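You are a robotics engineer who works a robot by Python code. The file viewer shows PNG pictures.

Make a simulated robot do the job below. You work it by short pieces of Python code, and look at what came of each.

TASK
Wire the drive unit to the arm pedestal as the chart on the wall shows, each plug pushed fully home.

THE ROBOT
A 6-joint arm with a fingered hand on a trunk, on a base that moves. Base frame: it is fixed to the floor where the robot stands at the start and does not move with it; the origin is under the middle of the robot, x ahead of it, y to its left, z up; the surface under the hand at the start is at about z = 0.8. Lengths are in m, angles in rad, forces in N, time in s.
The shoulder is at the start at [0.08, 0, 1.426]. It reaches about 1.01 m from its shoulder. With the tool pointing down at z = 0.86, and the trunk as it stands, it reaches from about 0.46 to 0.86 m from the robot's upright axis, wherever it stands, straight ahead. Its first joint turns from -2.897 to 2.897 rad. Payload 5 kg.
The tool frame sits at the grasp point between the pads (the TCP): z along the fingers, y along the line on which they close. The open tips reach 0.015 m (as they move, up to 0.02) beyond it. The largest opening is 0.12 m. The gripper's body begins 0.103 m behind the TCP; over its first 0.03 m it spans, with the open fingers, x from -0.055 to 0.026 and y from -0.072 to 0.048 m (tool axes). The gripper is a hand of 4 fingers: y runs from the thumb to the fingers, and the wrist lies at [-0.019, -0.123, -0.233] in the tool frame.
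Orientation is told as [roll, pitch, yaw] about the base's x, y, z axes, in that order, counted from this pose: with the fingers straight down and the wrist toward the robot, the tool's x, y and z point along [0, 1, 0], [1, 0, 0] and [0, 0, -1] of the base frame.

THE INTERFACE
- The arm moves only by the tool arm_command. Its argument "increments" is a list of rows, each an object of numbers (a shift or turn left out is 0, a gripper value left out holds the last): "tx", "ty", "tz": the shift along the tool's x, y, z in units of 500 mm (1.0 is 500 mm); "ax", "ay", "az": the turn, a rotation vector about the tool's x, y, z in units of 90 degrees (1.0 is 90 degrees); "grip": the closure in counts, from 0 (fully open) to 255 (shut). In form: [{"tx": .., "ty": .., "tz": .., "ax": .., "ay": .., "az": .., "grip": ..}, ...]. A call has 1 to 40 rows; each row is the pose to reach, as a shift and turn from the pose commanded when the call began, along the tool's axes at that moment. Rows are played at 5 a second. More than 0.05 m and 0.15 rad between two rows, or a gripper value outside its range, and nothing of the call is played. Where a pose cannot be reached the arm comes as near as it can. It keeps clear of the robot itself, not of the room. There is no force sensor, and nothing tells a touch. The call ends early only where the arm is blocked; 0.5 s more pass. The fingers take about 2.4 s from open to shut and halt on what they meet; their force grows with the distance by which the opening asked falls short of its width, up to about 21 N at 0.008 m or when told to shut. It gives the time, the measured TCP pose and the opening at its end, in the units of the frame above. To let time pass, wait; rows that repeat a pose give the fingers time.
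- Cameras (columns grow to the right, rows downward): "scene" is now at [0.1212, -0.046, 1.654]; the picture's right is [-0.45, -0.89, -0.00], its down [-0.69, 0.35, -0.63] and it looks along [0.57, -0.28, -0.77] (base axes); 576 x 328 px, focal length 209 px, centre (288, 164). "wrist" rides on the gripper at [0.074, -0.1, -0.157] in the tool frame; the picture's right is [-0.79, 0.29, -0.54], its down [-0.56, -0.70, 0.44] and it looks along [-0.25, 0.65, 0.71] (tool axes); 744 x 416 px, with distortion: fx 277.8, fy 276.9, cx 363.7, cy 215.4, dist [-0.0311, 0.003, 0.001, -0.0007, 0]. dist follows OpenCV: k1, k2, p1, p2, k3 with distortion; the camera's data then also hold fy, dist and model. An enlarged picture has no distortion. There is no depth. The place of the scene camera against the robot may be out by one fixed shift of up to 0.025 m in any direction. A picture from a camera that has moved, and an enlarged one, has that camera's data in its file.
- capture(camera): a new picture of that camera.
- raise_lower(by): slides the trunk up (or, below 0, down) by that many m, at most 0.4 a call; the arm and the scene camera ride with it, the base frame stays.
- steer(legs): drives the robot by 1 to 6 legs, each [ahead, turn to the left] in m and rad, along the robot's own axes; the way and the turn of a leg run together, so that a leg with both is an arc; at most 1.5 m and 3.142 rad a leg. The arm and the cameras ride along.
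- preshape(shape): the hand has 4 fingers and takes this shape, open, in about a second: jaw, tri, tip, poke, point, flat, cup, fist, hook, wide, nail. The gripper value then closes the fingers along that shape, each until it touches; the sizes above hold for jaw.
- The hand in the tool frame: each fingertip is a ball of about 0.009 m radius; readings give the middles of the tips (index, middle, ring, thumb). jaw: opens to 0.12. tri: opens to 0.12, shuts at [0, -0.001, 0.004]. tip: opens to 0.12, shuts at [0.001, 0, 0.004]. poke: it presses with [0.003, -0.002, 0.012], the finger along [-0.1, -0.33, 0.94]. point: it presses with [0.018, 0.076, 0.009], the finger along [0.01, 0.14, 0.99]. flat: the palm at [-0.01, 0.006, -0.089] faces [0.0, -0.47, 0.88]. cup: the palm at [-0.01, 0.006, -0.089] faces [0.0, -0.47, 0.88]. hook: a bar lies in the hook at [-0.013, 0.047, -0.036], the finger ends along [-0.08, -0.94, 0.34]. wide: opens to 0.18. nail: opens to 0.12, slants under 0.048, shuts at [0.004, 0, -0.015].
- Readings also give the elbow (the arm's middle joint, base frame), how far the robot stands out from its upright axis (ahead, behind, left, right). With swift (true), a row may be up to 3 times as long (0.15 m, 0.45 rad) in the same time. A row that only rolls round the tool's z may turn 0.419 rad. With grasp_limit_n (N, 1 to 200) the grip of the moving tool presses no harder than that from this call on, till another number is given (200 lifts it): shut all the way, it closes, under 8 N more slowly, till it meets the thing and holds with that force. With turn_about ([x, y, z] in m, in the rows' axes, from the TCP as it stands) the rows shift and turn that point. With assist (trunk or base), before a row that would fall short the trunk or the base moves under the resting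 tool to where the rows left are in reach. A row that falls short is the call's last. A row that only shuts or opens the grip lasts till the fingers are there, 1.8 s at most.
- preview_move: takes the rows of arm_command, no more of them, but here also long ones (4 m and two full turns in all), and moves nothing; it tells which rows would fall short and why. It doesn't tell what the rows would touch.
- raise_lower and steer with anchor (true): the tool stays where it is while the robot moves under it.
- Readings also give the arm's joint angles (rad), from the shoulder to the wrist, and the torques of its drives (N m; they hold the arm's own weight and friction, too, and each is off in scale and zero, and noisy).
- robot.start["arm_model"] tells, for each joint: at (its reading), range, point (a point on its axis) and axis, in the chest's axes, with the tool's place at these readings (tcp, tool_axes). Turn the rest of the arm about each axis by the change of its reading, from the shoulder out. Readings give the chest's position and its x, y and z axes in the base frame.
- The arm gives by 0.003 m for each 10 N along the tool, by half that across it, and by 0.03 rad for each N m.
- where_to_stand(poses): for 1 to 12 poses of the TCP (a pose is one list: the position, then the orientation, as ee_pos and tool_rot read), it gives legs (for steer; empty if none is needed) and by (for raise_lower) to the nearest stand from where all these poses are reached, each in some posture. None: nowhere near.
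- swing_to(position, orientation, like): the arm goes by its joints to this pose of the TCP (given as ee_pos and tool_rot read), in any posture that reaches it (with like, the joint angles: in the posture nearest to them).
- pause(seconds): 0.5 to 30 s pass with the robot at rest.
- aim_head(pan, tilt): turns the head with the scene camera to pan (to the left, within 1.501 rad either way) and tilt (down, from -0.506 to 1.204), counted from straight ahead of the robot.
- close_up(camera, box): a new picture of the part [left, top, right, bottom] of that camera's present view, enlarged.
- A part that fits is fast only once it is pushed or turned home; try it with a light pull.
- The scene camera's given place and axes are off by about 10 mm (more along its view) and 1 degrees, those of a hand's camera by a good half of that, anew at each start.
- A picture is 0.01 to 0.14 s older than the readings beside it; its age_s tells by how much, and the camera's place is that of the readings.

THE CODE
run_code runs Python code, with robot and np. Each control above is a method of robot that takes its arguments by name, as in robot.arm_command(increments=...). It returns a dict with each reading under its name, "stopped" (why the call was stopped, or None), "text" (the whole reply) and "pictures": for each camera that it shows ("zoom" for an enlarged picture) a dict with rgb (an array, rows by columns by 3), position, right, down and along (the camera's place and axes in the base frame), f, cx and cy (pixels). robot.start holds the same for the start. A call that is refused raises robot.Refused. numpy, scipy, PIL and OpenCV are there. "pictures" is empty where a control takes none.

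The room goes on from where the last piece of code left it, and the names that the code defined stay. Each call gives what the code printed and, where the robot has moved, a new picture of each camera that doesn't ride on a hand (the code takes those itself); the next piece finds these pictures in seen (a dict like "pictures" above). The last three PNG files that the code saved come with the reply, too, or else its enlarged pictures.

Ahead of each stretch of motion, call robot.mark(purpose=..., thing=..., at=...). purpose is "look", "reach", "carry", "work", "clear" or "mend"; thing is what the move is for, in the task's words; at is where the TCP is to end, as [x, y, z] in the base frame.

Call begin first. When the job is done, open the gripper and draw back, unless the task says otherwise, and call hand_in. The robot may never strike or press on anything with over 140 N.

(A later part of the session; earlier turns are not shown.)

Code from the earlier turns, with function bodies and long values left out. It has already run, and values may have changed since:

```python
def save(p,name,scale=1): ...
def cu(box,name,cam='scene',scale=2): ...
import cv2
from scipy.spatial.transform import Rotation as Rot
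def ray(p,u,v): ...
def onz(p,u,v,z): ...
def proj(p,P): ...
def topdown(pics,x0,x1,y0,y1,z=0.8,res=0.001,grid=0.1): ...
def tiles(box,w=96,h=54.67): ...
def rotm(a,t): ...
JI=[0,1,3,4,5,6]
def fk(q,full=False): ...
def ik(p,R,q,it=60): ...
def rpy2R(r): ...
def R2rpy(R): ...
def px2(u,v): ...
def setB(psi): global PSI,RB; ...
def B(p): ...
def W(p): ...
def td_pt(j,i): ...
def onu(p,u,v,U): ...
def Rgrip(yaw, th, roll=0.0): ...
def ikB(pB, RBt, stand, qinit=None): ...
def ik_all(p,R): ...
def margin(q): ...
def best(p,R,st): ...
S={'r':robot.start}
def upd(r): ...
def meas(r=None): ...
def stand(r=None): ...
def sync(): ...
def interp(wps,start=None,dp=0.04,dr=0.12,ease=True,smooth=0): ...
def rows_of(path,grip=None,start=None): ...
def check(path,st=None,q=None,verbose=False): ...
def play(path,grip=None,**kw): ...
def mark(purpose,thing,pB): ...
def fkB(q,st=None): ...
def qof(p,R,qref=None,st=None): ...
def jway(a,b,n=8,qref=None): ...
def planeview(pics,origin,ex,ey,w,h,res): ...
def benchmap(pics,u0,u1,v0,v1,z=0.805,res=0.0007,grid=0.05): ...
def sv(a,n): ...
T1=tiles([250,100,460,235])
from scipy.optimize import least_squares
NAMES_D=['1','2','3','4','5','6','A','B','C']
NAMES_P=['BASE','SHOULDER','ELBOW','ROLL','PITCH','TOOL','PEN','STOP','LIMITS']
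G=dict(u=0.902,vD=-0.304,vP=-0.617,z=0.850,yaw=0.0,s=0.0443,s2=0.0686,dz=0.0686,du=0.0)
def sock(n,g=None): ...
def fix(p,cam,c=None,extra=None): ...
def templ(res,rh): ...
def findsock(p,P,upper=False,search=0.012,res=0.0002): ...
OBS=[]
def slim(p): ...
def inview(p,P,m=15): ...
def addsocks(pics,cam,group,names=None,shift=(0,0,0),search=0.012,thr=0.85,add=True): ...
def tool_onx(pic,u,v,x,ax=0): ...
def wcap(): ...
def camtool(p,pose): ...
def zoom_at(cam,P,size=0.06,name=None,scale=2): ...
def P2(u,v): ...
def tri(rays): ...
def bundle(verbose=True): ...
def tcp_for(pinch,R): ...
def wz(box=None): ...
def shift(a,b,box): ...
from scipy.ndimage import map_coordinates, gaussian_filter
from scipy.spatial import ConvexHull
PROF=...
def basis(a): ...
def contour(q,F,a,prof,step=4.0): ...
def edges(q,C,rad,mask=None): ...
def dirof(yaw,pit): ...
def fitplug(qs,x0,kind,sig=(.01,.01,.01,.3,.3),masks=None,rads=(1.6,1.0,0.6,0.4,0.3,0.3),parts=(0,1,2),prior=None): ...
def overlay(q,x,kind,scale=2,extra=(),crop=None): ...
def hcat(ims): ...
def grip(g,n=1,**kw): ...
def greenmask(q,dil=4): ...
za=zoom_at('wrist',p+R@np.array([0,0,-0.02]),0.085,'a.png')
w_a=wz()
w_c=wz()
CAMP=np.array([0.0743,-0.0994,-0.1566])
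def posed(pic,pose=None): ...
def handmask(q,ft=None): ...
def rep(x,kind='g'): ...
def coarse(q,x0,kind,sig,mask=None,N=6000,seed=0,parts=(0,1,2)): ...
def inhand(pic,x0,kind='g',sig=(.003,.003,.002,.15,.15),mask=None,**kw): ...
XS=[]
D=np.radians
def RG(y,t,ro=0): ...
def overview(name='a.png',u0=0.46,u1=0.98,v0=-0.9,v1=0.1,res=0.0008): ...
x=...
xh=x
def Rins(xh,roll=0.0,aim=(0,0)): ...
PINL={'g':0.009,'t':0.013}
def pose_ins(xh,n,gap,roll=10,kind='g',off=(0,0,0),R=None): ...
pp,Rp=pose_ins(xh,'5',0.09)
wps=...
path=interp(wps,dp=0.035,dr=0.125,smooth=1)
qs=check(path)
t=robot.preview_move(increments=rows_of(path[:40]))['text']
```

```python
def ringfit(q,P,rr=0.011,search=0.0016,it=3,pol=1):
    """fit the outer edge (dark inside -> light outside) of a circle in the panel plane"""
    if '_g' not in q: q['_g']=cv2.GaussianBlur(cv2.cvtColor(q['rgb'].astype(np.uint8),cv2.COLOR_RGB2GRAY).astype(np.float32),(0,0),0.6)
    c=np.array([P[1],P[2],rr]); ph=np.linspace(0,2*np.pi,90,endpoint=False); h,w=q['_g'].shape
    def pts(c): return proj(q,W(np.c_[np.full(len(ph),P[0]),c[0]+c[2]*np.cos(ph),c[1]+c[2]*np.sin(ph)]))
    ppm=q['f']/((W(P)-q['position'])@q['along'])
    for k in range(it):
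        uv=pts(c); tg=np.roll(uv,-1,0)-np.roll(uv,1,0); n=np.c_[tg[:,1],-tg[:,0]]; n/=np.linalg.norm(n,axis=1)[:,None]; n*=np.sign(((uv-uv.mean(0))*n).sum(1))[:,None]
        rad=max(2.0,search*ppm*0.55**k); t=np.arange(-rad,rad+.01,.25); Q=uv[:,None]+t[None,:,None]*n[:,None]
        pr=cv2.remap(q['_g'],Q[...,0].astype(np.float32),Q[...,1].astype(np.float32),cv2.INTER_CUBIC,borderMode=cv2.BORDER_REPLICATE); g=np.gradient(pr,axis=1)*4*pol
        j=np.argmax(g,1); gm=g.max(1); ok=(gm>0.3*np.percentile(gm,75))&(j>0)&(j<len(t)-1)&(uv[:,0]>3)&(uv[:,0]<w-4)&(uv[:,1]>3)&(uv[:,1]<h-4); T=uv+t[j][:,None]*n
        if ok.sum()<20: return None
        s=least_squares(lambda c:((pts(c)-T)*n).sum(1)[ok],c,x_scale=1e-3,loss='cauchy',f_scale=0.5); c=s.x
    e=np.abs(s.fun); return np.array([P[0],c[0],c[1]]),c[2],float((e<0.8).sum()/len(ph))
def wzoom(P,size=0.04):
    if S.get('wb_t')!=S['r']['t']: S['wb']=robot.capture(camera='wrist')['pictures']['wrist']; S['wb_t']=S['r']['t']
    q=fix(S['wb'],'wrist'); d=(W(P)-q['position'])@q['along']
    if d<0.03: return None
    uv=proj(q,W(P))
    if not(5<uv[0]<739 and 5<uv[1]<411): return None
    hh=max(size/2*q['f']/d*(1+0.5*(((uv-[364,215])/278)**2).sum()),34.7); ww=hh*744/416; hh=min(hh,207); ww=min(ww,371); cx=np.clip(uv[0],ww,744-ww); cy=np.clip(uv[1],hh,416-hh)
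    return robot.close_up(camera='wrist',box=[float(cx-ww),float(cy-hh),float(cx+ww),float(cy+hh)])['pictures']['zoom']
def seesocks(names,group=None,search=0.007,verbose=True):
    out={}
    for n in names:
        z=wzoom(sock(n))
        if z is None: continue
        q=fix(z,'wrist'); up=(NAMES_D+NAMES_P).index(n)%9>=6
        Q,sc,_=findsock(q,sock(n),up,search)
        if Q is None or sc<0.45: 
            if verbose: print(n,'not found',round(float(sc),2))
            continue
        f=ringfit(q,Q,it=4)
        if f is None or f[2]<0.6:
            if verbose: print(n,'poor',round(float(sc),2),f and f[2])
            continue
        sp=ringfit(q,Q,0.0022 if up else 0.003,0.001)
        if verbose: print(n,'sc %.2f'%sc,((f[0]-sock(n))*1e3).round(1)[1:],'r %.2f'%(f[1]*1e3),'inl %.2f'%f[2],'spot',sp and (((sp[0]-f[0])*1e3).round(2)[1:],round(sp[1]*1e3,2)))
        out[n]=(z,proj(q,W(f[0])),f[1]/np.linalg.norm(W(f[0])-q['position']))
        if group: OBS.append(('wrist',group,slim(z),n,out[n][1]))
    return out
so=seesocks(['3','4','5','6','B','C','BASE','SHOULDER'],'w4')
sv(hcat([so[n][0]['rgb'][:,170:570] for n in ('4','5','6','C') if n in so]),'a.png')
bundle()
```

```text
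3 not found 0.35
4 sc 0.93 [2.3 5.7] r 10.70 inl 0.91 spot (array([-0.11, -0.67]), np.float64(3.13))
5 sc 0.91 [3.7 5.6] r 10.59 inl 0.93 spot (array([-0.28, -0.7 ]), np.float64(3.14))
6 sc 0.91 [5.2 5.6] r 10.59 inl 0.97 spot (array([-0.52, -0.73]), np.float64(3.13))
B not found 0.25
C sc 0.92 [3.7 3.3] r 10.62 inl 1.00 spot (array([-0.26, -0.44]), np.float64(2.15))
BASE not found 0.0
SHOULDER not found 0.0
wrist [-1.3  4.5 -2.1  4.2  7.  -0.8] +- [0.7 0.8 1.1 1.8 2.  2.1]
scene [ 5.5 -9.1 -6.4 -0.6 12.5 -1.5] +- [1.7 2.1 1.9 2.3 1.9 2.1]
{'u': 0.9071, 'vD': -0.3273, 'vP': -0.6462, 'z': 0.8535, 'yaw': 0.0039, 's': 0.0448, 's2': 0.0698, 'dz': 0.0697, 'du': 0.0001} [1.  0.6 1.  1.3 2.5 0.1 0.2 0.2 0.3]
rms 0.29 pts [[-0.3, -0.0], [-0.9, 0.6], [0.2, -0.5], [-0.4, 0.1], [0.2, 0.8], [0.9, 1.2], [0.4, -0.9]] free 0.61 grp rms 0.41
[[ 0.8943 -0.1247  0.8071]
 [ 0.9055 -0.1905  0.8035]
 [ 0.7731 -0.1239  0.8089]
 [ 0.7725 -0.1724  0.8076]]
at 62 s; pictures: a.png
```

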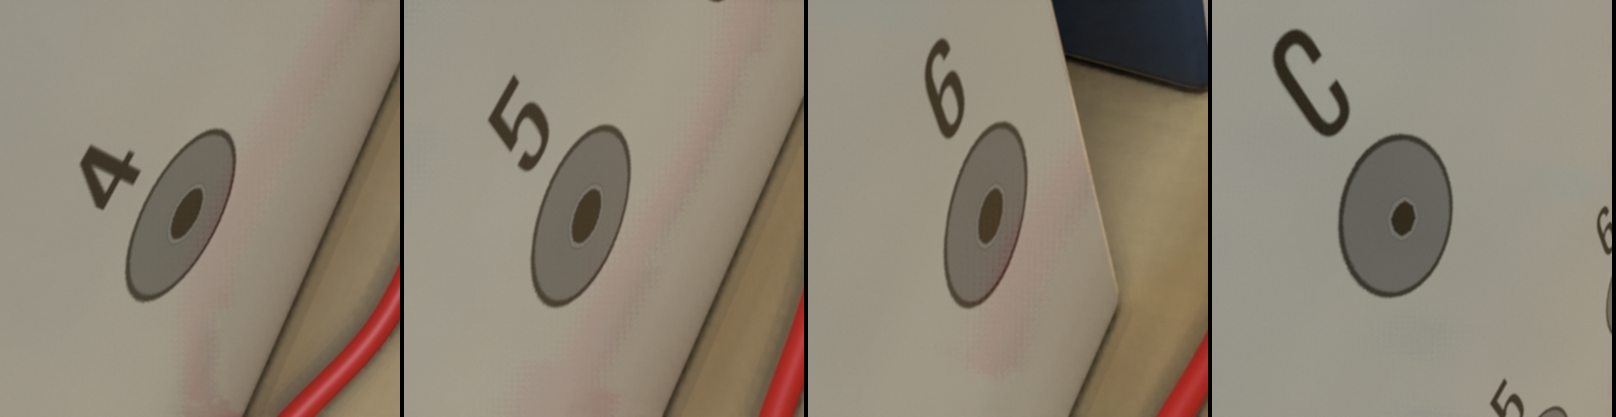

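```python
import inspect
src='''
def ringpts(q,P,rr):
    g0=q['_g']; ph=np.linspace(0,2*np.pi,90,endpoint=False); h,w=g0.shape
    uv=proj(q,W(np.c_[np.full(90,P[0]),P[1]+rr*np.cos(ph),P[2]+rr*np.sin(ph)])); tg=np.roll(uv,-1,0)-np.roll(uv,1,0); n=np.c_[tg[:,1],-tg[:,0]]; n/=np.linalg.norm(n,axis=1)[:,None]; n*=np.sign(((uv-uv.mean(0))*n).sum(1))[:,None]
    t=np.arange(-2.5,2.51,.125); Q=uv[:,None]+t[None,:,None]*n[:,None]
    pr=cv2.remap(g0,Q[...,0].astype(np.float32),Q[...,1].astype(np.float32),cv2.INTER_CUBIC,borderMode=cv2.BORDER_REPLICATE); g=gaussian_filter(np.gradient(pr,axis=1),(0,2))
    j=np.argmax(g,1); gm=g.max(1); ok=(gm>0.35*np.percentile(gm,75))&(j>1)&(j<len(t)-2)&(uv[:,0]>3)&(uv[:,0]<w-4)&(uv[:,1]>3)&(uv[:,1]<h-4)
    return ph[ok],(uv+t[j][:,None]*n)[ok],n[ok]
'''
exec(src)
RING=dict(r=0.011,b=0.0)
def findring(q,n,P0,search):
    """search the ring in the image, robust at grazing views"""
    if '_g' not in q: q['_g']=cv2.GaussianBlur(cv2.cvtColor(q['rgb'].astype(np.uint8),cv2.COLOR_RGB2GRAY).astype(np.float32),(0,0),0.6)
    g=cv2.GaussianBlur(q['_g'],(0,0),1.2); gx=cv2.Sobel(g,cv2.CV_32F,1,0)/8; gy=cv2.Sobel(g,cv2.CV_32F,0,1)/8; mag=np.hypot(gx,gy)+2.0; Gm=np.stack([gx/mag,gy/mag],-1)
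    ph=np.linspace(0,2*np.pi,60,endpoint=False); ppm=q['f']/((W(P0)-q['position'])@q['along']); best=(-1,None)
    o=B(q['position'])
    for sc in (0.94,0.97,1.0,1.03,1.06):
      for du in (-0.003,0,0.003):
        Pc=P0+np.array([du,0,0]); uv=proj(q,W(np.c_[np.full(60,Pc[0]),Pc[1]+0.011*sc*np.cos(ph),Pc[2]+0.011*sc*np.sin(ph)])); uv=uv-proj(q,W(Pc))+proj(q,W(P0))
        tg=np.roll(uv,-1,0)-np.roll(uv,1,0); nn=np.c_[tg[:,1],-tg[:,0]]; nn/=np.linalg.norm(nn,axis=1)[:,None]; nn*=np.sign(((uv-uv.mean(0))*nn).sum(1))[:,None]
        rr=np.arange(-search*ppm,search*ppm,1.5); dd=np.stack(np.meshgrid(rr,rr),-1).reshape(-1,2); Q=(uv[None]+dd[:,None]).astype(np.float32)
        v=(cv2.remap(Gm,Q[...,0],Q[...,1],cv2.INTER_LINEAR)*nn).sum(2).mean(1); i=np.argmax(v)
        if v[i]>best[0]: best=(v[i],uv+dd[i],nn,ph)
    return best
def ellipse_pts(q,uv,nn):
    """refine edge points round a first outline; returns points on the ring's outer edge"""
    h,w=q['_g'].shape
    for rad in (4,2.5,2):
        t=np.arange(-rad,rad+.01,.125); Q=uv[:,None]+t[None,:,None]*nn[:,None]
        pr=cv2.remap(q['_g'],Q[...,0].astype(np.float32),Q[...,1].astype(np.float32),cv2.INTER_CUBIC,borderMode=cv2.BORDER_REPLICATE); g=gaussian_filter(np.gradient(pr,axis=1),(0,2))
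        j=np.argmax(g,1); gm=g.max(1); ok=(gm>0.3*np.percentile(gm,75))&(j>1)&(j<len(t)-2)&(uv[:,0]>3)&(uv[:,0]<w-4)&(uv[:,1]>3)&(uv[:,1]<h-4); T=uv+t[j][:,None]*nn
        if ok.sum()<15: return None
        c=uv.mean(0); A=np.c_[uv-c,np.ones(len(uv))]; M=np.c_[A*nn[:,:1],A*nn[:,1:]]
        s=least_squares(lambda a:np.r_[(M@a-t[j])[ok],a[[0,1,3,4]]*3],np.zeros(6),loss='cauchy',f_scale=0.5); uv=uv+np.c_[A@s.x[:3],A@s.x[3:]]
    ok&=np.abs(((T-uv)*nn).sum(1))<0.8
    return ok,T,nn
def locate(names,search=0.005,free_r=False,verbose=True,group=None):
    """camera correction (as fix's extra) from the socket rings seen now"""
    Dt=[]
    for n in names:
        z=wzoom(sock(n))
        if z is None: continue
        q=fix(z,'wrist')
        if B(q['position'])[0]>sock(n)[0]-0.008: continue
        sc,uv,nn,ph=findring(q,n,sock(n),search); e=ellipse_pts(q,uv,nn) if sc>0.25 else None
        if e is None or e[0].sum()<28:
            if verbose: print(' ',n,'unseen %.2f'%sc)
            continue
        Dt.append((n,z,ph[e[0]],e[1][e[0]],e[2][e[0]]))
    if not Dt: return None
    def res(x,parts=False):
        o=[]
        for n,z,ph,T,nn in Dt:
            q=fix(z,'wrist',extra=x[:6]); P=sock(n); rr=RING['r']+x[6]
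            d=np.array([[ray(q,*t)[1]] for t in T])[:,0] if False else (np.c_[(T[:,0]-q['cx'])/q['f'],(T[:,1]-q['cy'])/q['f'],np.ones(len(T))]@np.array([q['right'],q['down'],q['along']]))
            d=B(d); o0=B(q['position']); nrm=np.array([1,G['yaw'],0]); X=o0+d*(((P-o0)@nrm)/(d@nrm))[:,None]; a=np.arctan2(X[:,2]-P[2],X[:,1]-P[1])
            def cp(a): return proj(q,W(np.c_[P[0]-G['yaw']*rr*np.cos(a),P[1]+rr*np.cos(a),P[2]+rr*np.sin(a)]))
            a=ph.copy()
            for _ in range(3):
                c0=cp(a); tg=(cp(a+0.01)-c0)/0.01; a=a+np.clip(((T-c0)*tg).sum(1)/(tg*tg).sum(1),-0.3,0.3)
            o.append((((cp(a)-T)*nn).sum(1)+RING['b']+x[7])/0.8)
        pri=np.r_[x[:3]/0.002,x[3:6]/0.0025,x[6]/(0.001 if free_r else 0.00001),x[7]/(0.5 if free_r else 0.05)]
        if parts: return o
        return np.concatenate(o+[pri])
    s=least_squares(res,np.zeros(8),x_scale=[1e-3]*6+[1e-4,0.1],loss='soft_l1'); x=s.x
    if verbose: print('  rings',[(d[0],len(d[2]),round(float(np.std(o)*0.8),2)) for d,o in zip(Dt,res(x,True))],'corr',(x[:6]*1e3).round(1),'r %.3f b %.2f'%((RING['r']+x[6])*1e3,RING['b']+x[7]))
    if group:
        for n,z,*_ in Dt: OBS.append(('wrist',group,slim(z),n,proj(fix(z,'wrist',extra=x[:6]),W(sock(n)))))
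    S['rings']=Dt; return x
G.update(s=0.045,s2=0.07,dz=0.07)
e=locate(['3','4','5','6','B','C','BASE','SHOULDER'],free_r=True)
def toolpose(e):
    q=fix(S['wb'],'wrist',extra=e[:6]); q0=posed(S['wb']); Rc=RB.T@np.stack([q['right'],q['down'],q['along']],1); Rt=RB.T@np.stack([q0['right'],q0['down'],q0['along']],1)
    R=Rc@Rt.T; return B(q['position'])-R@B(q0['position']),R
w_d=wz(); x,info,q=inhand(w_d,xh,sig=(.0015,.0015,.0015,.08,.08)); rep(x); print(info['n'],info['inl'],info['sc']); sv(overlay(q,x,'g',2),'b.png')
p,R=toolpose(e); a=R@dirof(*x[3:]); tip=p+R@x[:3]+0.009*a; print('tip-socket',((tip-sock('5'))*1e3).round(1),'dir deg',np.degrees(a[1:]).round(1),'p-cmd',((p-S['cmd'][0])*1e3).round(1))
```

```text
rings [('3', 46, 0.42), ('4', 59, 0.4), ('5', 60, 0.62), ('6', 60, 1.37), ('B', 35, 0.93), ('C', 60, 0.4), ('BASE', 60, 0.98), ('SHOULDER', 60, 0.28)] corr [ 0.4 -1.1 -0.1 -2.1  0.  -2.8] r 11.054 b -0.04
face [19.6 -3.2 -4.2] yaw,tilt [-1.5 15.5] pinch s 16.8 off [-1.7  1.2  6.1]
155 0.832258064516129 0.7296333312074036
tip-socket [-89.6  -5.6  -5.5] dir deg [-10.8   0.9] p-cmd [ 1.8  1.3 -1.1]
at 62 s; pictures: b.png
```

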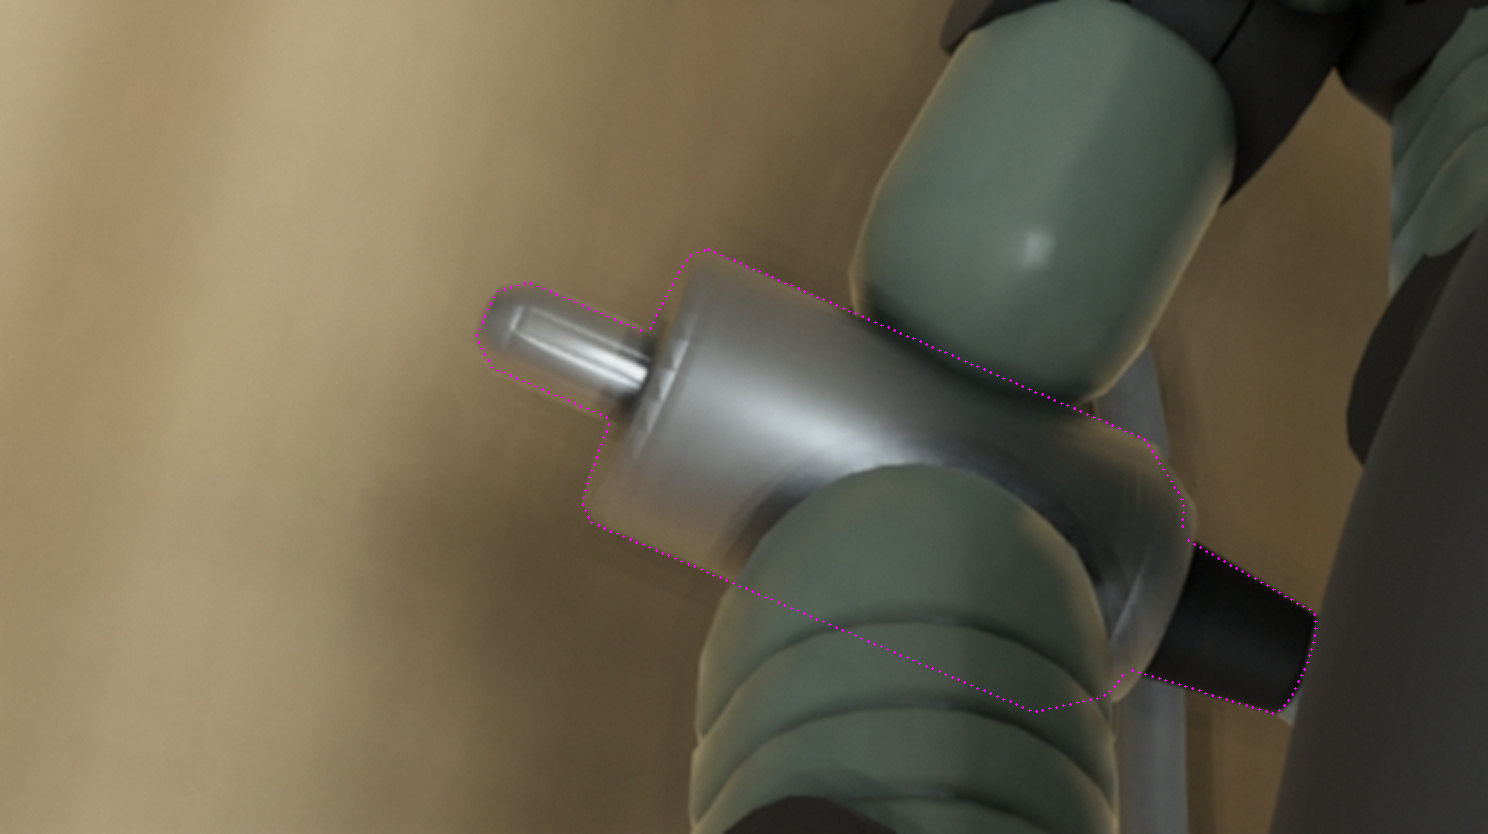

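```python
print(S['r']['fingertips'])
def enh(rgb):
    lab=cv2.cvtColor(rgb.astype(np.uint8),cv2.COLOR_RGB2LAB).astype(np.float32); lab=cv2.GaussianBlur(lab,(0,0),0.6)
    hp=lab-cv2.GaussianBlur(lab,(0,0),6); out=lab+hp*2.5; out[...,0]=out[...,0]*1.2
    return cv2.cvtColor(np.clip(out,0,255).astype(np.uint8),cv2.COLOR_LAB2RGB)
ws=[wz() for _ in range(4)]; print([np.abs(w['rgb'].astype(int)-ws[0]['rgb']).mean() for w in ws])
avg=np.mean([w['rgb'] for w in ws],0)
qq=dict(q); qq['rgb']=enh(avg)
sv(overlay(qq,None,'g',3,crop=(x[:3]-0.014*dirof(*x[3:]),1400,850)),'a.png')
ims=[]
for n,z,ph,T,nn in S['rings'][1:5]:
    q_=fix(z,'wrist',extra=e[:6]); im=cv2.resize(z['rgb'],None,fx=2,fy=2,interpolation=cv2.INTER_CUBIC)
    for t in T: cv2.circle(im,(int(t[0]*2+1),int(t[1]*2+1)),1,(255,0,255),-1)
    c=(proj(q_,W(sock(n)))*2).astype(int); ims.append(im[max(0,c[1]-220):c[1]+220,max(0,c[0]-160):c[0]+160])
sv(hcat(ims),'b.png')
```

```text
[[0.0052, 0.0087, -0.0129], [-0.0113, -0.0028, -0.0682], [-0.0329, -0.006, -0.0766], [0.005, -0.0168, -0.0167]]
[np.float64(0.0), np.float64(3.7475782814608527), np.float64(11.183441418907885), np.float64(0.8747099094917614)]
at 62 s; pictures: a.png, b.png
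```

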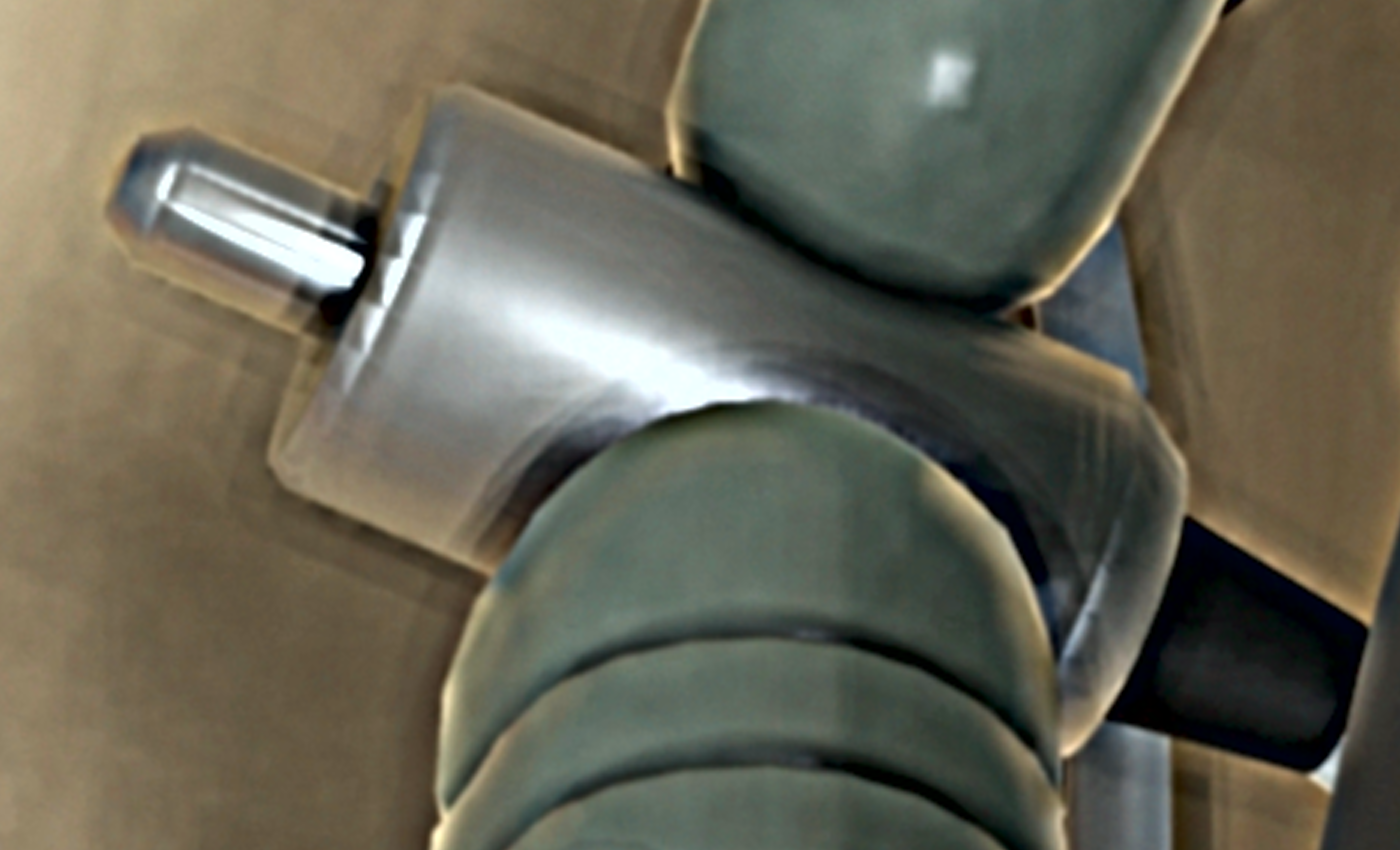

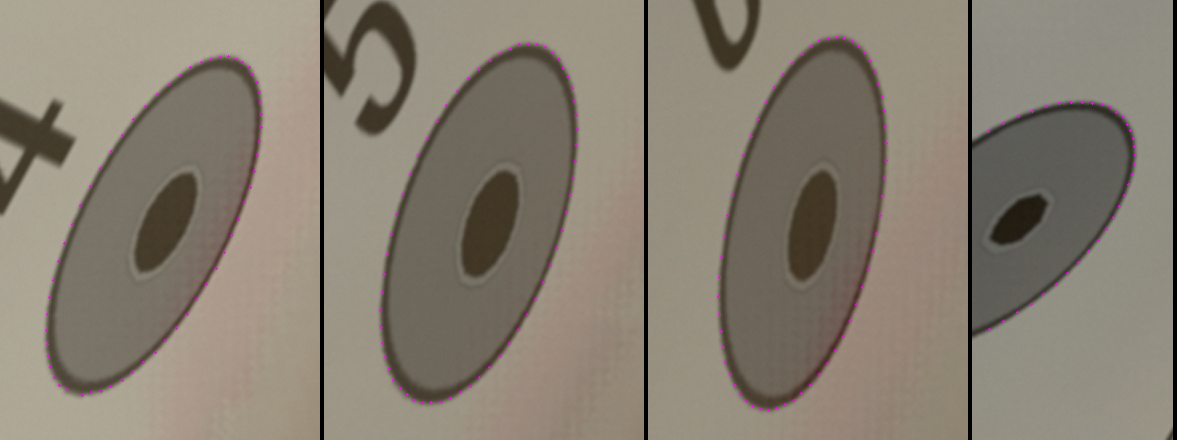

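```python
def mkprof(t,R=8.0):
    Lp,rp,rt,lc,fc,s1,L,rr,r0,r1,Lr=t
    return [[(-Lp,rt),(-Lp+lc,rp),(0,rp)],[(0,R-fc),(fc,R),(s1,R),(L,rr)],[(L,r0),(L+Lr,r1)]]
def fitprofile(items,t0,R=8.0,iters=4):
    t=np.array(t0,float); xs=[np.array(i[1]) for i in items]
    for it in range(iters):
        Dt=[]
        for (q,_,m),x in zip(items,xs):
            prof=mkprof(t,R); ppm=q['f']/((W(x[:3])-q['position'])@q['along'])*1e-3
            C=contour(q,x[:3],dirof(*x[3:]),prof,step=3); d,ok=edges(q,C,max(2,(0.6 if it<2 else 0.3)*ppm),m); C=C[ok]; Dt.append((q,C[:,3:5]+d[ok,None]*C[:,5:7],C[:,7].astype(int),C[:,5:7]))
        ph=np.linspace(0,2*np.pi,120,endpoint=False)
        def res(v):
            prof=mkprof(v[:11],R); o=[]
            for k,(q,T,part,nn) in enumerate(Dt):
                x=v[11+5*k:16+5*k]; Bs=np.array(basis(dirof(*x[3:]))); e=np.zeros(len(T))
                for j,pt in enumerate(prof):
                    if not (part==j).any(): continue
                    L=np.vstack([np.c_[np.full(120,-s),r*np.cos(ph),r*np.sin(ph)] for s,r in pt])*1e-3; uv=proj(q,W(x[:3]+L@Bs)); eq=ConvexHull(uv).equations
                    e[part==j]=(T[part==j]@eq[:,:2].T+eq[:,2]).max(1)
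                o.append(e)
            return np.concatenate(o+[(v[:11]-t0)/0.7])
        s=least_squares(res,np.r_[t,np.ravel(xs)],x_scale=[.3]*11+[1e-3,1e-3,1e-3,.03,.03]*len(xs),loss='cauchy',f_scale=0.7,max_nfev=25); t=s.x[:11]; xs=list(s.x[11:].reshape(-1,5))
    return t,xs,(np.abs(s.fun)<1).mean()
w_e=dict(ws[0]); w_e['rgb']=avg.astype(np.uint8)
qe=posed(w_e); qc=posed(w_c); qa=fix(w_a,'wrist'); qz=fix(za,'wrist')
mz=greenmask(qz); mz[:,432:]=True
xz,_=coarse(qz,[0.8395,-0.227,0.809,D(111.6),0],'g',(.002,.002,.001,.05,.02),mz)
def darkmask(q):
    m=greenmask(q,3); return m
me=greenmask(qe); me[:,665:]=True; mc=greenmask(qc); mc[:,665:]=True
t0=[9,2.5,1.3,1.4,0.6,27,30,6,4,3,9.5]
t,xs,inl=fitprofile([(qe,x,me),(qc,XS[1][0],mc),(qz,xz,mz)],t0); print(t.round(2),inl)
for xx in xs: print((xx[:3]*1e3).round(1),np.degrees(xx[3:]).round(1))
qq=dict(qe); qq['rgb']=enh(avg)
sv(overlay(qq,xs[0],mkprof(t),3,crop=(x[:3]-0.014*dirof(*x[3:]),1400,850)),'a.png')
```

```text
[ 9.03  2.71  1.51  1.65  0.86 28.18 31.17  5.74  4.13  2.96  8.64] 0.8969072164948454
[19.3 -2.8 -3.4] [-1.8 15.1]
[17.4 -5.5 -3.7] [-12.6  22.1]
[ 841.7 -225.7  806.5] [112.1   1.8]
at 62 s; pictures: a.png
```

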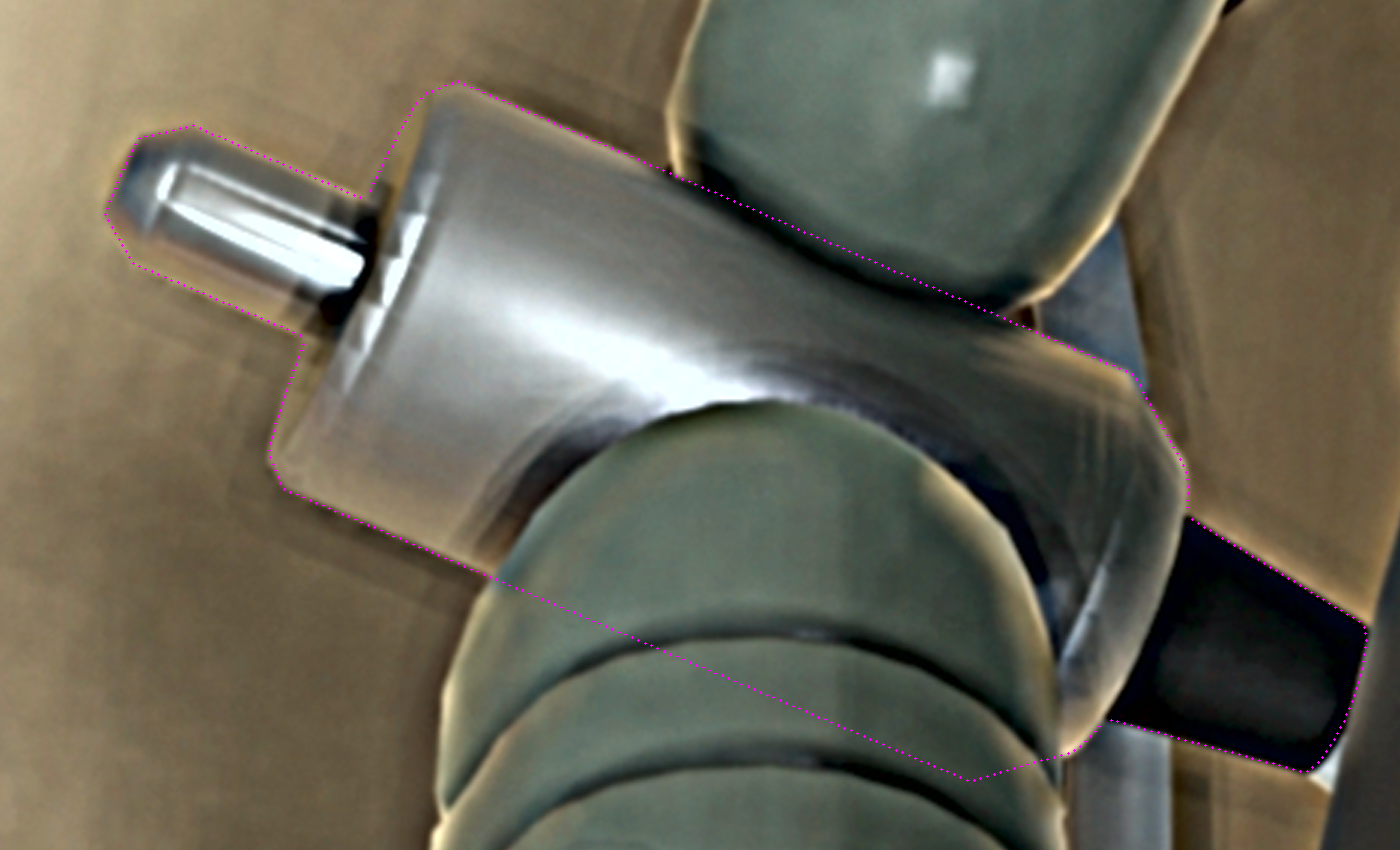

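```python
tg=t.copy()
def scaled(t,k,R=8.0): return [[(s*k,r*k) for s,r in part] for part in mkprof(t,R)]
PROF['g']=scaled(tg,0.975); ZT=0.801
def pick_pic(T,P,m=25):
    c=[(min(uv[0],uv[1],p['rgb'].shape[1]-uv[0],p['rgb'].shape[0]-uv[1]),i) for i,p in enumerate(T) for uv in [proj(p,W(P))]]; return T[max(c)[1]],max(c)[0]
def fitscale(q,x,t,R=8.0,mask=None):
    x=np.array(x); k=0.975; b=0
    for it in range(3):
        prof=scaled(t,k,R); ppm=q['f']/((W(x[:3])-q['position'])@q['along'])*1e-3
        C=contour(q,x[:3],dirof(*x[3:]),prof,step=max(1,0.4*ppm)); d,ok=edges(q,C,max(1.6,0.4*ppm),mask); C=C[ok]; T=C[:,3:5]+d[ok,None]*C[:,5:7]; k0=k
        def res(v):
            Bs=np.array(basis(dirof(v[2],0))); return ((proj(q,W(np.r_[v[:2],x[2]]+C[:,:3]*(v[3]/k0)@Bs))-T)*C[:,5:7]).sum(1)+v[4]
        s=least_squares(res,[x[0],x[1],x[3],k,b],x_scale=[1e-3,1e-3,.03,.01,.3],loss='cauchy',f_scale=0.4); x[0],x[1],x[3],k,b=s.x
    return x,k,b,(np.abs(s.fun)<0.6).mean()
init={'g4L':(0.771,-0.133,90),'g3L':(0.615,-0.141,90),'g2L':(0.562,-0.122,90),'g4R':(0.762,-0.754,-90),'g3R':(0.616,-0.762,-90),'g2R':(0.565,-0.742,-90),'g1R':(0.543,-0.826,-88),'g5R':(0.704,-0.763,-55),'g0R':(0.52,-0.129,-90),'g1L':(0.52,-0.206,90)}
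PL={}
for n,(u,v,yw) in init.items():
    for TT,lab in ((S['T'],'now'),([fix(p,'scene',extra=S['gerr'][('scene','s0')]) for p in T1],'s0')):
        if lab=='s0' and n=='g5R' or lab=='now' and n in('g1L','g0R'): continue
        x0=np.array([u,v,ZT+0.0078,D(yw),0]); q_,mg=pick_pic(TT,x0[:3]-0.012*dirof(*x0[3:]))
        if mg<25: continue
        xc,sc=coarse(q_,x0,'g',(.003,.003,1e-5,.06,1e-4),N=1500); xx,k,b,inl=fitscale(q_,xc,tg); PL[n,lab]=xx
        print(n,lab,xx[:2].round(4),round(np.degrees(xx[3]),1),'k %.3f b %.2f inl %.2f sc %.2f'%(k,b,inl,sc))
xx,k,b,inl=fitscale(qz,np.r_[xz[:2],ZT+0.0078,xz[3],0],tg,mask=mz); print('wrist',k,b,inl)
```

```text
g4L now [ 0.7714 -0.1327] 88.9 k 0.989 b -0.05 inl 0.99 sc 1.14
g4L s0 [ 0.7687 -0.1321] 87.3 k 0.995 b -0.47 inl 0.81 sc 1.11
g3L now [ 0.6153 -0.1412] 89.9 k 0.992 b -0.10 inl 0.98 sc 1.13
g3L s0 [ 0.6129 -0.1402] 89.4 k 1.016 b -0.64 inl 0.74 sc 1.10
g2L now [ 0.5616 -0.1216] 90.2 k 0.990 b -0.04 inl 0.97 sc 1.13
g4R now [ 0.7611 -0.7495] -91.0 k 0.924 b 0.61 inl 0.89 sc 1.05
g4R s0 [ 0.7627 -0.7484] -91.4 k 0.905 b 0.68 inl 0.92 sc 0.99
g3R now [ 0.616  -0.7585] -89.8 k 0.985 b 0.06 inl 0.96 sc 1.05
g3R s0 [ 0.6179 -0.7574] -90.3 k 0.940 b 0.43 inl 0.86 sc 1.03
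g2R now [ 0.5643 -0.739 ] -90.0 k 0.926 b 0.72 inl 0.89 sc 1.05
g2R s0 [ 0.5664 -0.738 ] -89.9 k 0.959 b 0.32 inl 0.93 sc 1.05
g1R s0 [ 0.5449 -0.8222] -88.1 k 0.945 b 0.44 inl 0.95 sc 1.05
g5R now [ 0.7035 -0.7602] -62.5 k 0.969 b 0.11 inl 0.94 sc 1.02
g0R s0 [ 0.5169 -0.1263] -91.1 k 0.957 b -0.31 inl 0.81 sc 1.08
g1L s0 [ 0.5209 -0.2059] 92.0 k 0.999 b -0.11 inl 0.95 sc 1.07
wrist 0.9892092683413181 0.05944143937434564 0.896551724137931
at 62 s; pictures: none, as the robot has not moved
```

```python
PROF['g']=scaled(tg,0.99); PINL['g']=0.009
def wzavg(n=3,box=None):
    ws=[wz(box) for _ in range(n)]; w=dict(ws[0]); w['rgb']=np.mean([a['rgb'] for a in ws],0).astype(np.uint8); return w
def handmask(q,ft=None):
    m=greenmask(q,3); m[:,668:]=True; return m
def plugnow(x0,kind='g',sig=(.0015,.0015,.0015,.08,.08),show=None):
    w=wzavg(); x,info,q=inhand(w,x0,kind,sig=sig); rep(x); print('  n %d inl %.2f sc %.2f'%(info['n'],info['inl'],info['sc']),'tips',S['r']['fingertips'][0],S['r']['fingertips'][3]); S['qh']=q
    if show:
        qq=dict(q); qq['rgb']=enh(q['rgb']); sv(overlay(qq,x,kind,2,crop=(x[:3]-0.013*dirof(*x[3:]),1000,600)),show)
    return x
def state(xh,n,e,kind='g'):
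    p,R=toolpose(e); a=R@dirof(*xh[3:]); tip=p+R@xh[:3]+PINL[kind]*a
    print('tip-socket',((tip-sock(n))*1e3).round(1),'dir deg',np.degrees(a[1:]).round(1),'p-cmd',((p-S['cmd'][0])*1e3).round(1),'rot',(Rot.from_matrix(R@S['cmd'][1].T).as_rotvec()*1e3).round(1)); return p,R
def tocmd(des,est):
    return S['cmd'][0]+des[0]-est[0], des[1]@est[1].T@S['cmd'][1]
xh=plugnow(xs[0]); est=state(xh,'5',e)
c=tocmd(pose_ins(xh,'5',0.045,roll=10),est)
mark('carry','grey lead plug for socket 5',c[0]); r=play(interp([(c[0],c[1],0.012)]))
e=locate(['3','4','5','6','C'],group='w5'); xh=plugnow(xh,show='a.png'); est=state(xh,'5',e)
save(S['wb'],'b.png',1.5)
```

```text
face [19.9 -3.8 -5. ] yaw,tilt [-1.9 15. ] pinch s 16.8 off [-1.4  0.8  5.4]
  n 158 inl 0.87 sc 0.85 tips [0.0052, 0.0087, -0.0129] [0.005, -0.0168, -0.0167]
tip-socket [-89.4  -5.1  -4.4] dir deg [-10.5   1.5] p-cmd [ 1.8  1.3 -1.1] rot [6.9 0.5 0.6]
t 63.2 at [ 0.8344 -0.3965  0.8427] err mm [ 1.4  1.2 -1.5] mrad [-2.8  1.6 -1.5] open 0.0061
  rings [('3', 60, 0.29), ('4', 60, 0.41), ('5', 59, 0.31), ('6', 60, 0.31), ('C', 60, 0.29)] corr [ 0.5 -0.4  0.4  0.4  1.  -0.6] r 11.029 b 0.10
face [19.9 -3.7 -4.8] yaw,tilt [-1.3 15.6] pinch s 16.9 off [-1.5  0.7  5.4]
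  n 157 inl 0.92 sc 0.85 tips [0.0052, 0.0087, -0.0129] [0.005, -0.0168, -0.0167]
tip-socket [-45.5  -0.5   1.2] dir deg [-0.6 -0.7] p-cmd [1.3 1.  0.5] rot [-2.3  1.3 -3. ]
at 63 s; pictures: scene, a.png, b.png
```

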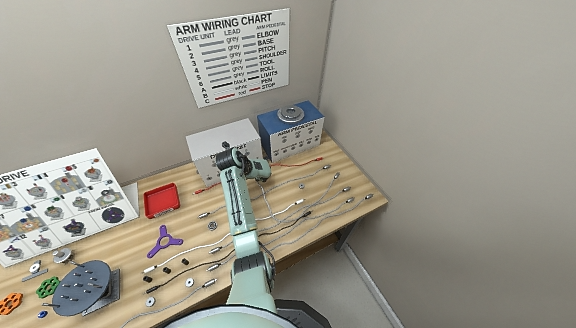

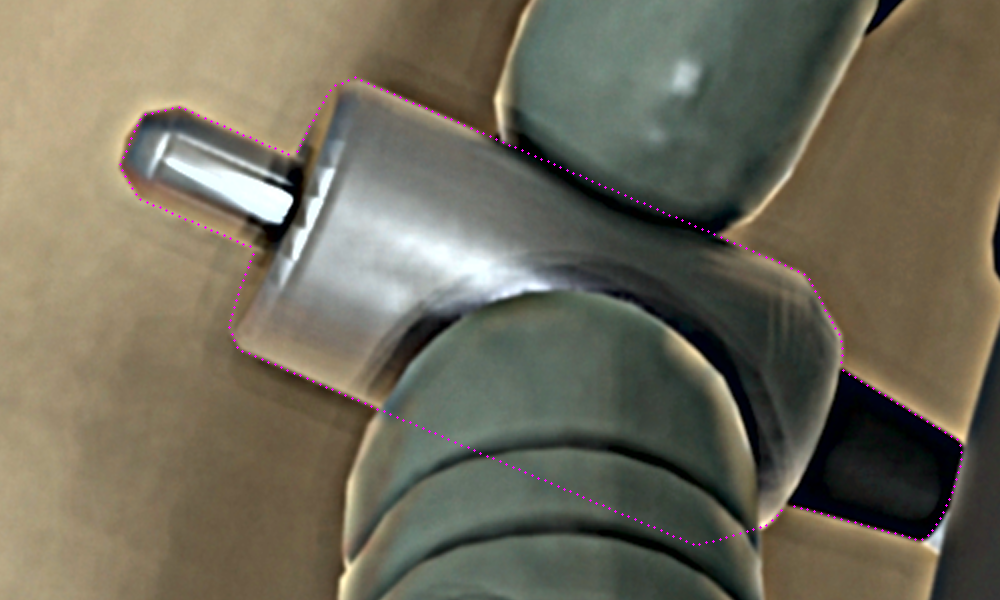

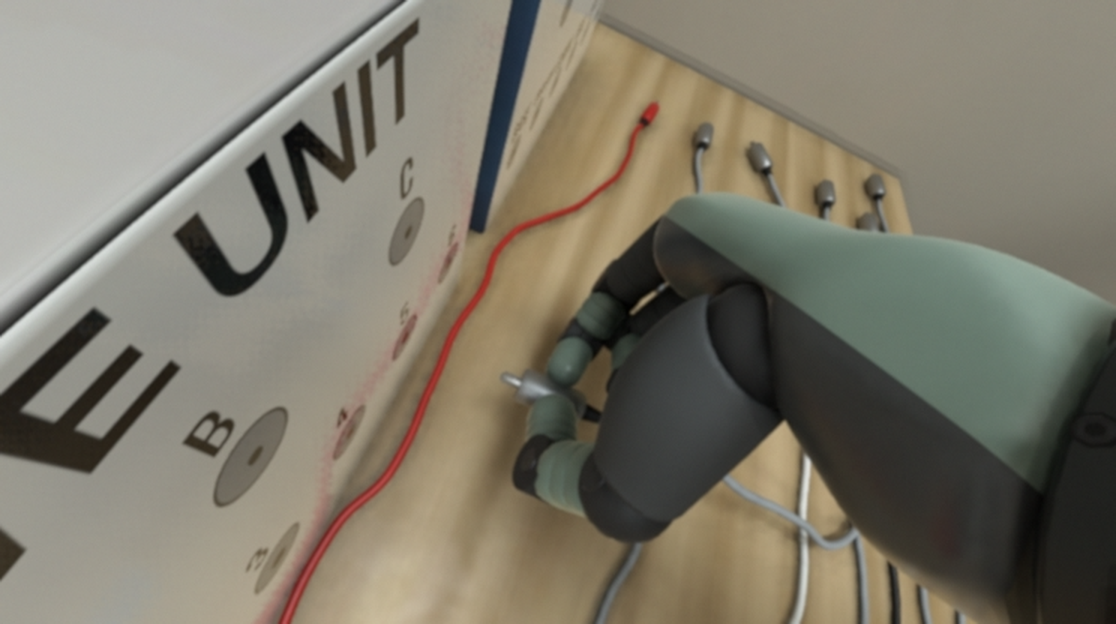

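```python
Rkeep=est[1]
c=tocmd(pose_ins(xh,'5',0.022,R=Rkeep),est)
mark('work','grey lead plug into socket 5',c[0]+[0.031,0,0]); r=play(interp([(c[0],c[1],0.008)]))
e=locate(['3','4','5','6','B','C'],search=0.003); xh=plugnow(xh); est=state(xh,'5',e); print(r['joint torques'])
z=wzoom(sock('5')+[-0.012,0,0],0.05); q=fix(z,'wrist',extra=e[:6]); sv(overlay(q,None,'g',2,extra=[sock('5')]),'a.png')
```

```text
t 64.3 at [ 0.8582 -0.3967  0.8423] err mm [ 1.7  0.6 -0.6] mrad [-0.9 -0.5 -4.8] open 0.0058
  rings [('3', 59, 0.29), ('4', 60, 0.5), ('5', 60, 0.28), ('6', 58, 0.26), ('B', 60, 0.25), ('C', 60, 0.22)] corr [ 0.5 -0.6  0.3  1.1  0.6 -1.9] r 11.035 b 0.13
face [19.5 -4.2 -4.8] yaw,tilt [-3.  15.1] pinch s 16.8 off [-1.5  0.6  5.8]
  n 169 inl 0.88 sc 0.91 tips [0.0052, 0.0087, -0.0129] [0.0044, -0.0166, -0.017]
tip-socket [-21.9   0.8  -0.5] dir deg [0.8 0.2] p-cmd [ 1.7  1.2 -0. ] rot [-2.1  0.8 -3.6]
[-0.17, 20.87, 0.27, 9.5, -1.02, 0.6, -0.01]
at 64 s; pictures: scene, a.png
```

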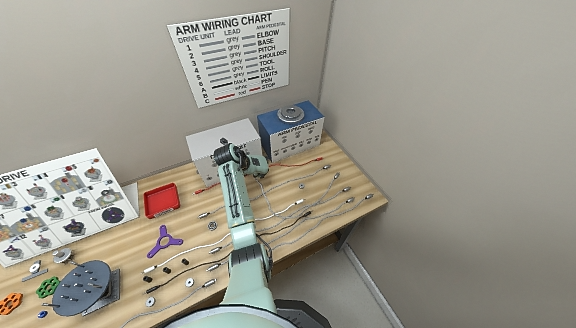

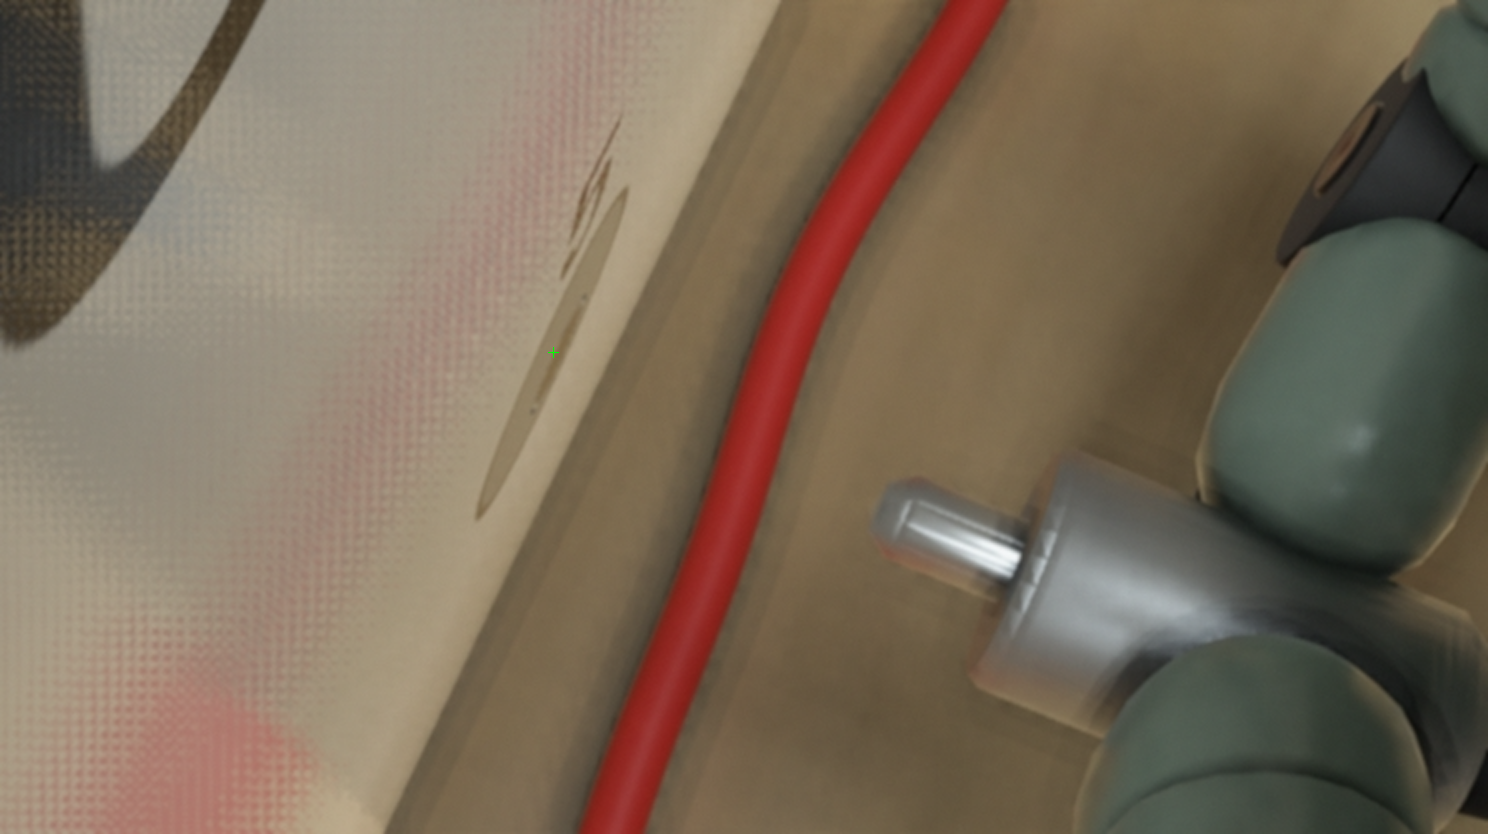

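```python
def jac():
    q=np.array(S['r']['joint angles']); pp,RR,pts,axs=fk(q,True); Rc=Rot.from_euler('z',stand()[2]).as_matrix(); return Rc@np.cross(axs,pp-pts).T
def force(r0,r1=None):
    r1=r1 or S['r']; dt=(np.array(r1['joint torques'])-np.array(r0['joint torques']))[JI]; w=1/np.array([.4,.6,.4,.15,.15,.08])
    return np.linalg.lstsq(jac().T*w[:,None],dt*w,rcond=None)[0]   # force the hand exerts
c0=tocmd(pose_ins(xh,'5',0.0,R=est[1]),est)
def goto_depth(d,step=0.004,**kw):
    return play(interp([(c0[0]+[d,0,0],c0[1],step)],ease=False),**kw)
r0=goto_depth(-0.002,0.006); print(r0['joint torques'],r0['fingertips'][0],r0['fingertips'][3])
ref=zoom_at('scene',c0[0]+[-0.02,0,0.06],0.05)
r=goto_depth(0.004,0.002); print(r['joint torques'],r['fingertips'][0],r['fingertips'][3],'F',force(r0).round(1))
save(wcap(),'a.png',1.5); zs=zoom_at('scene',c0[0]+[-0.02,0,0.06],0.05,'b.png')
```

```text
t 65.3 at [ 0.8775 -0.397   0.844 ] err mm [1.1 1.  0.6] mrad [-0.9 -0.5 -4.8] open 0.0058
[0.16, 21.29, 0.25, 10.05, -1.04, 0.45, -0.07] [0.0052, 0.0087, -0.0129] [0.0044, -0.0166, -0.017]
t 66.4 at [ 0.8829 -0.3963  0.844 ] err mm [0.5 1.7 0.6] mrad [-0.9 -0.5 -2.8] open 0.006
[-0.24, 22.93, 0.38, 10.34, -1.06, 1.11, 0.09] [0.0068, 0.0097, -0.0153] [0.0033, -0.0171, -0.0162] F [ 2.8 -0.5  0. ]
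at 66 s; pictures: scene, a.png, b.png
```

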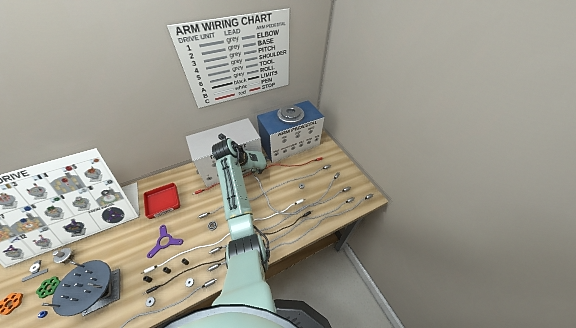

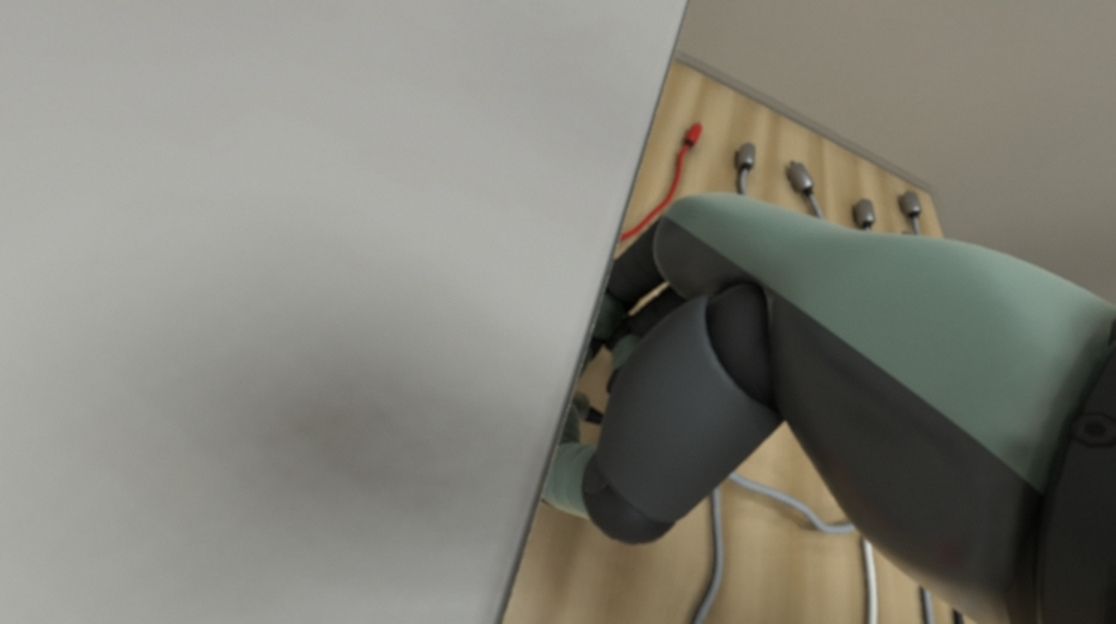

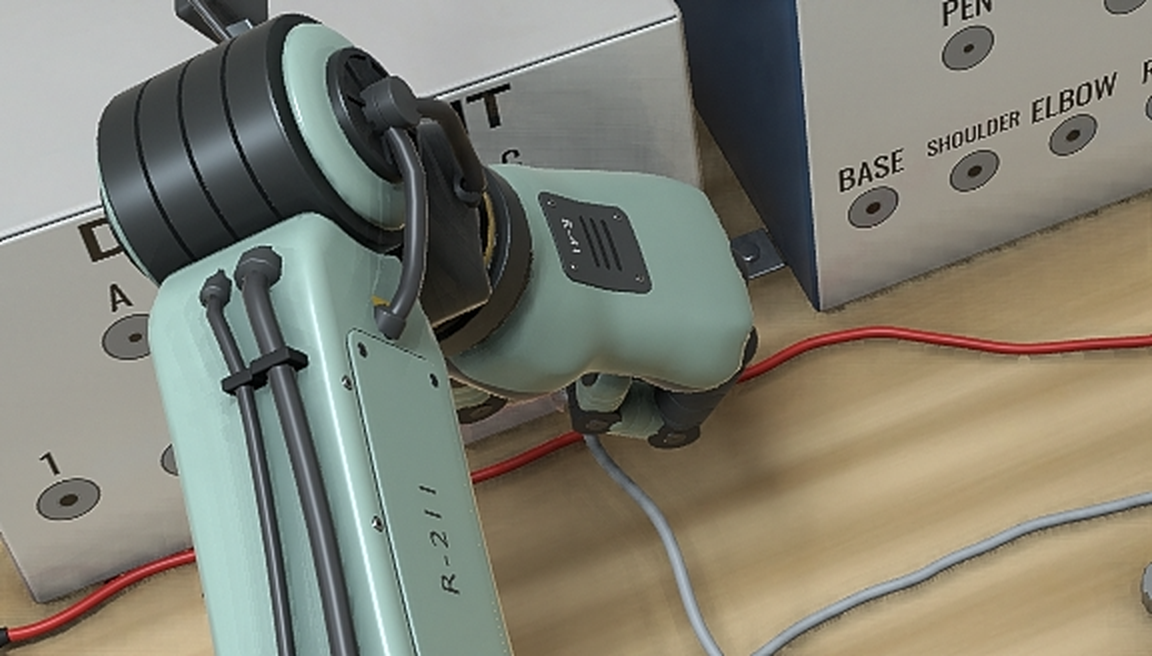

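```python
w=wzavg(); q=posed(w); qq=dict(q); qq['rgb']=enh(q['rgb']); q0_=dict(S['qh']); q0_['rgb']=enh(q0_['rgb'])
sv(hcat([overlay(q0_,xh,'g',2)[200:800,900:],overlay(qq,xh,'g',2)[200:800,900:]]),'a.png')
print(shift(ref,zs,[270,90,330,150]), proj(fix(ref,'scene'),W(c0[0]+[-0.02+0.006,0,0.1]))-proj(fix(ref,'scene'),W(c0[0]+[-0.02,0,0.1])))
```

```text
(array([-3.18996052, -4.81359665]), np.float32(0.96475595)) [-3.0310443  -5.92093142]
at 66 s; pictures: a.png
```

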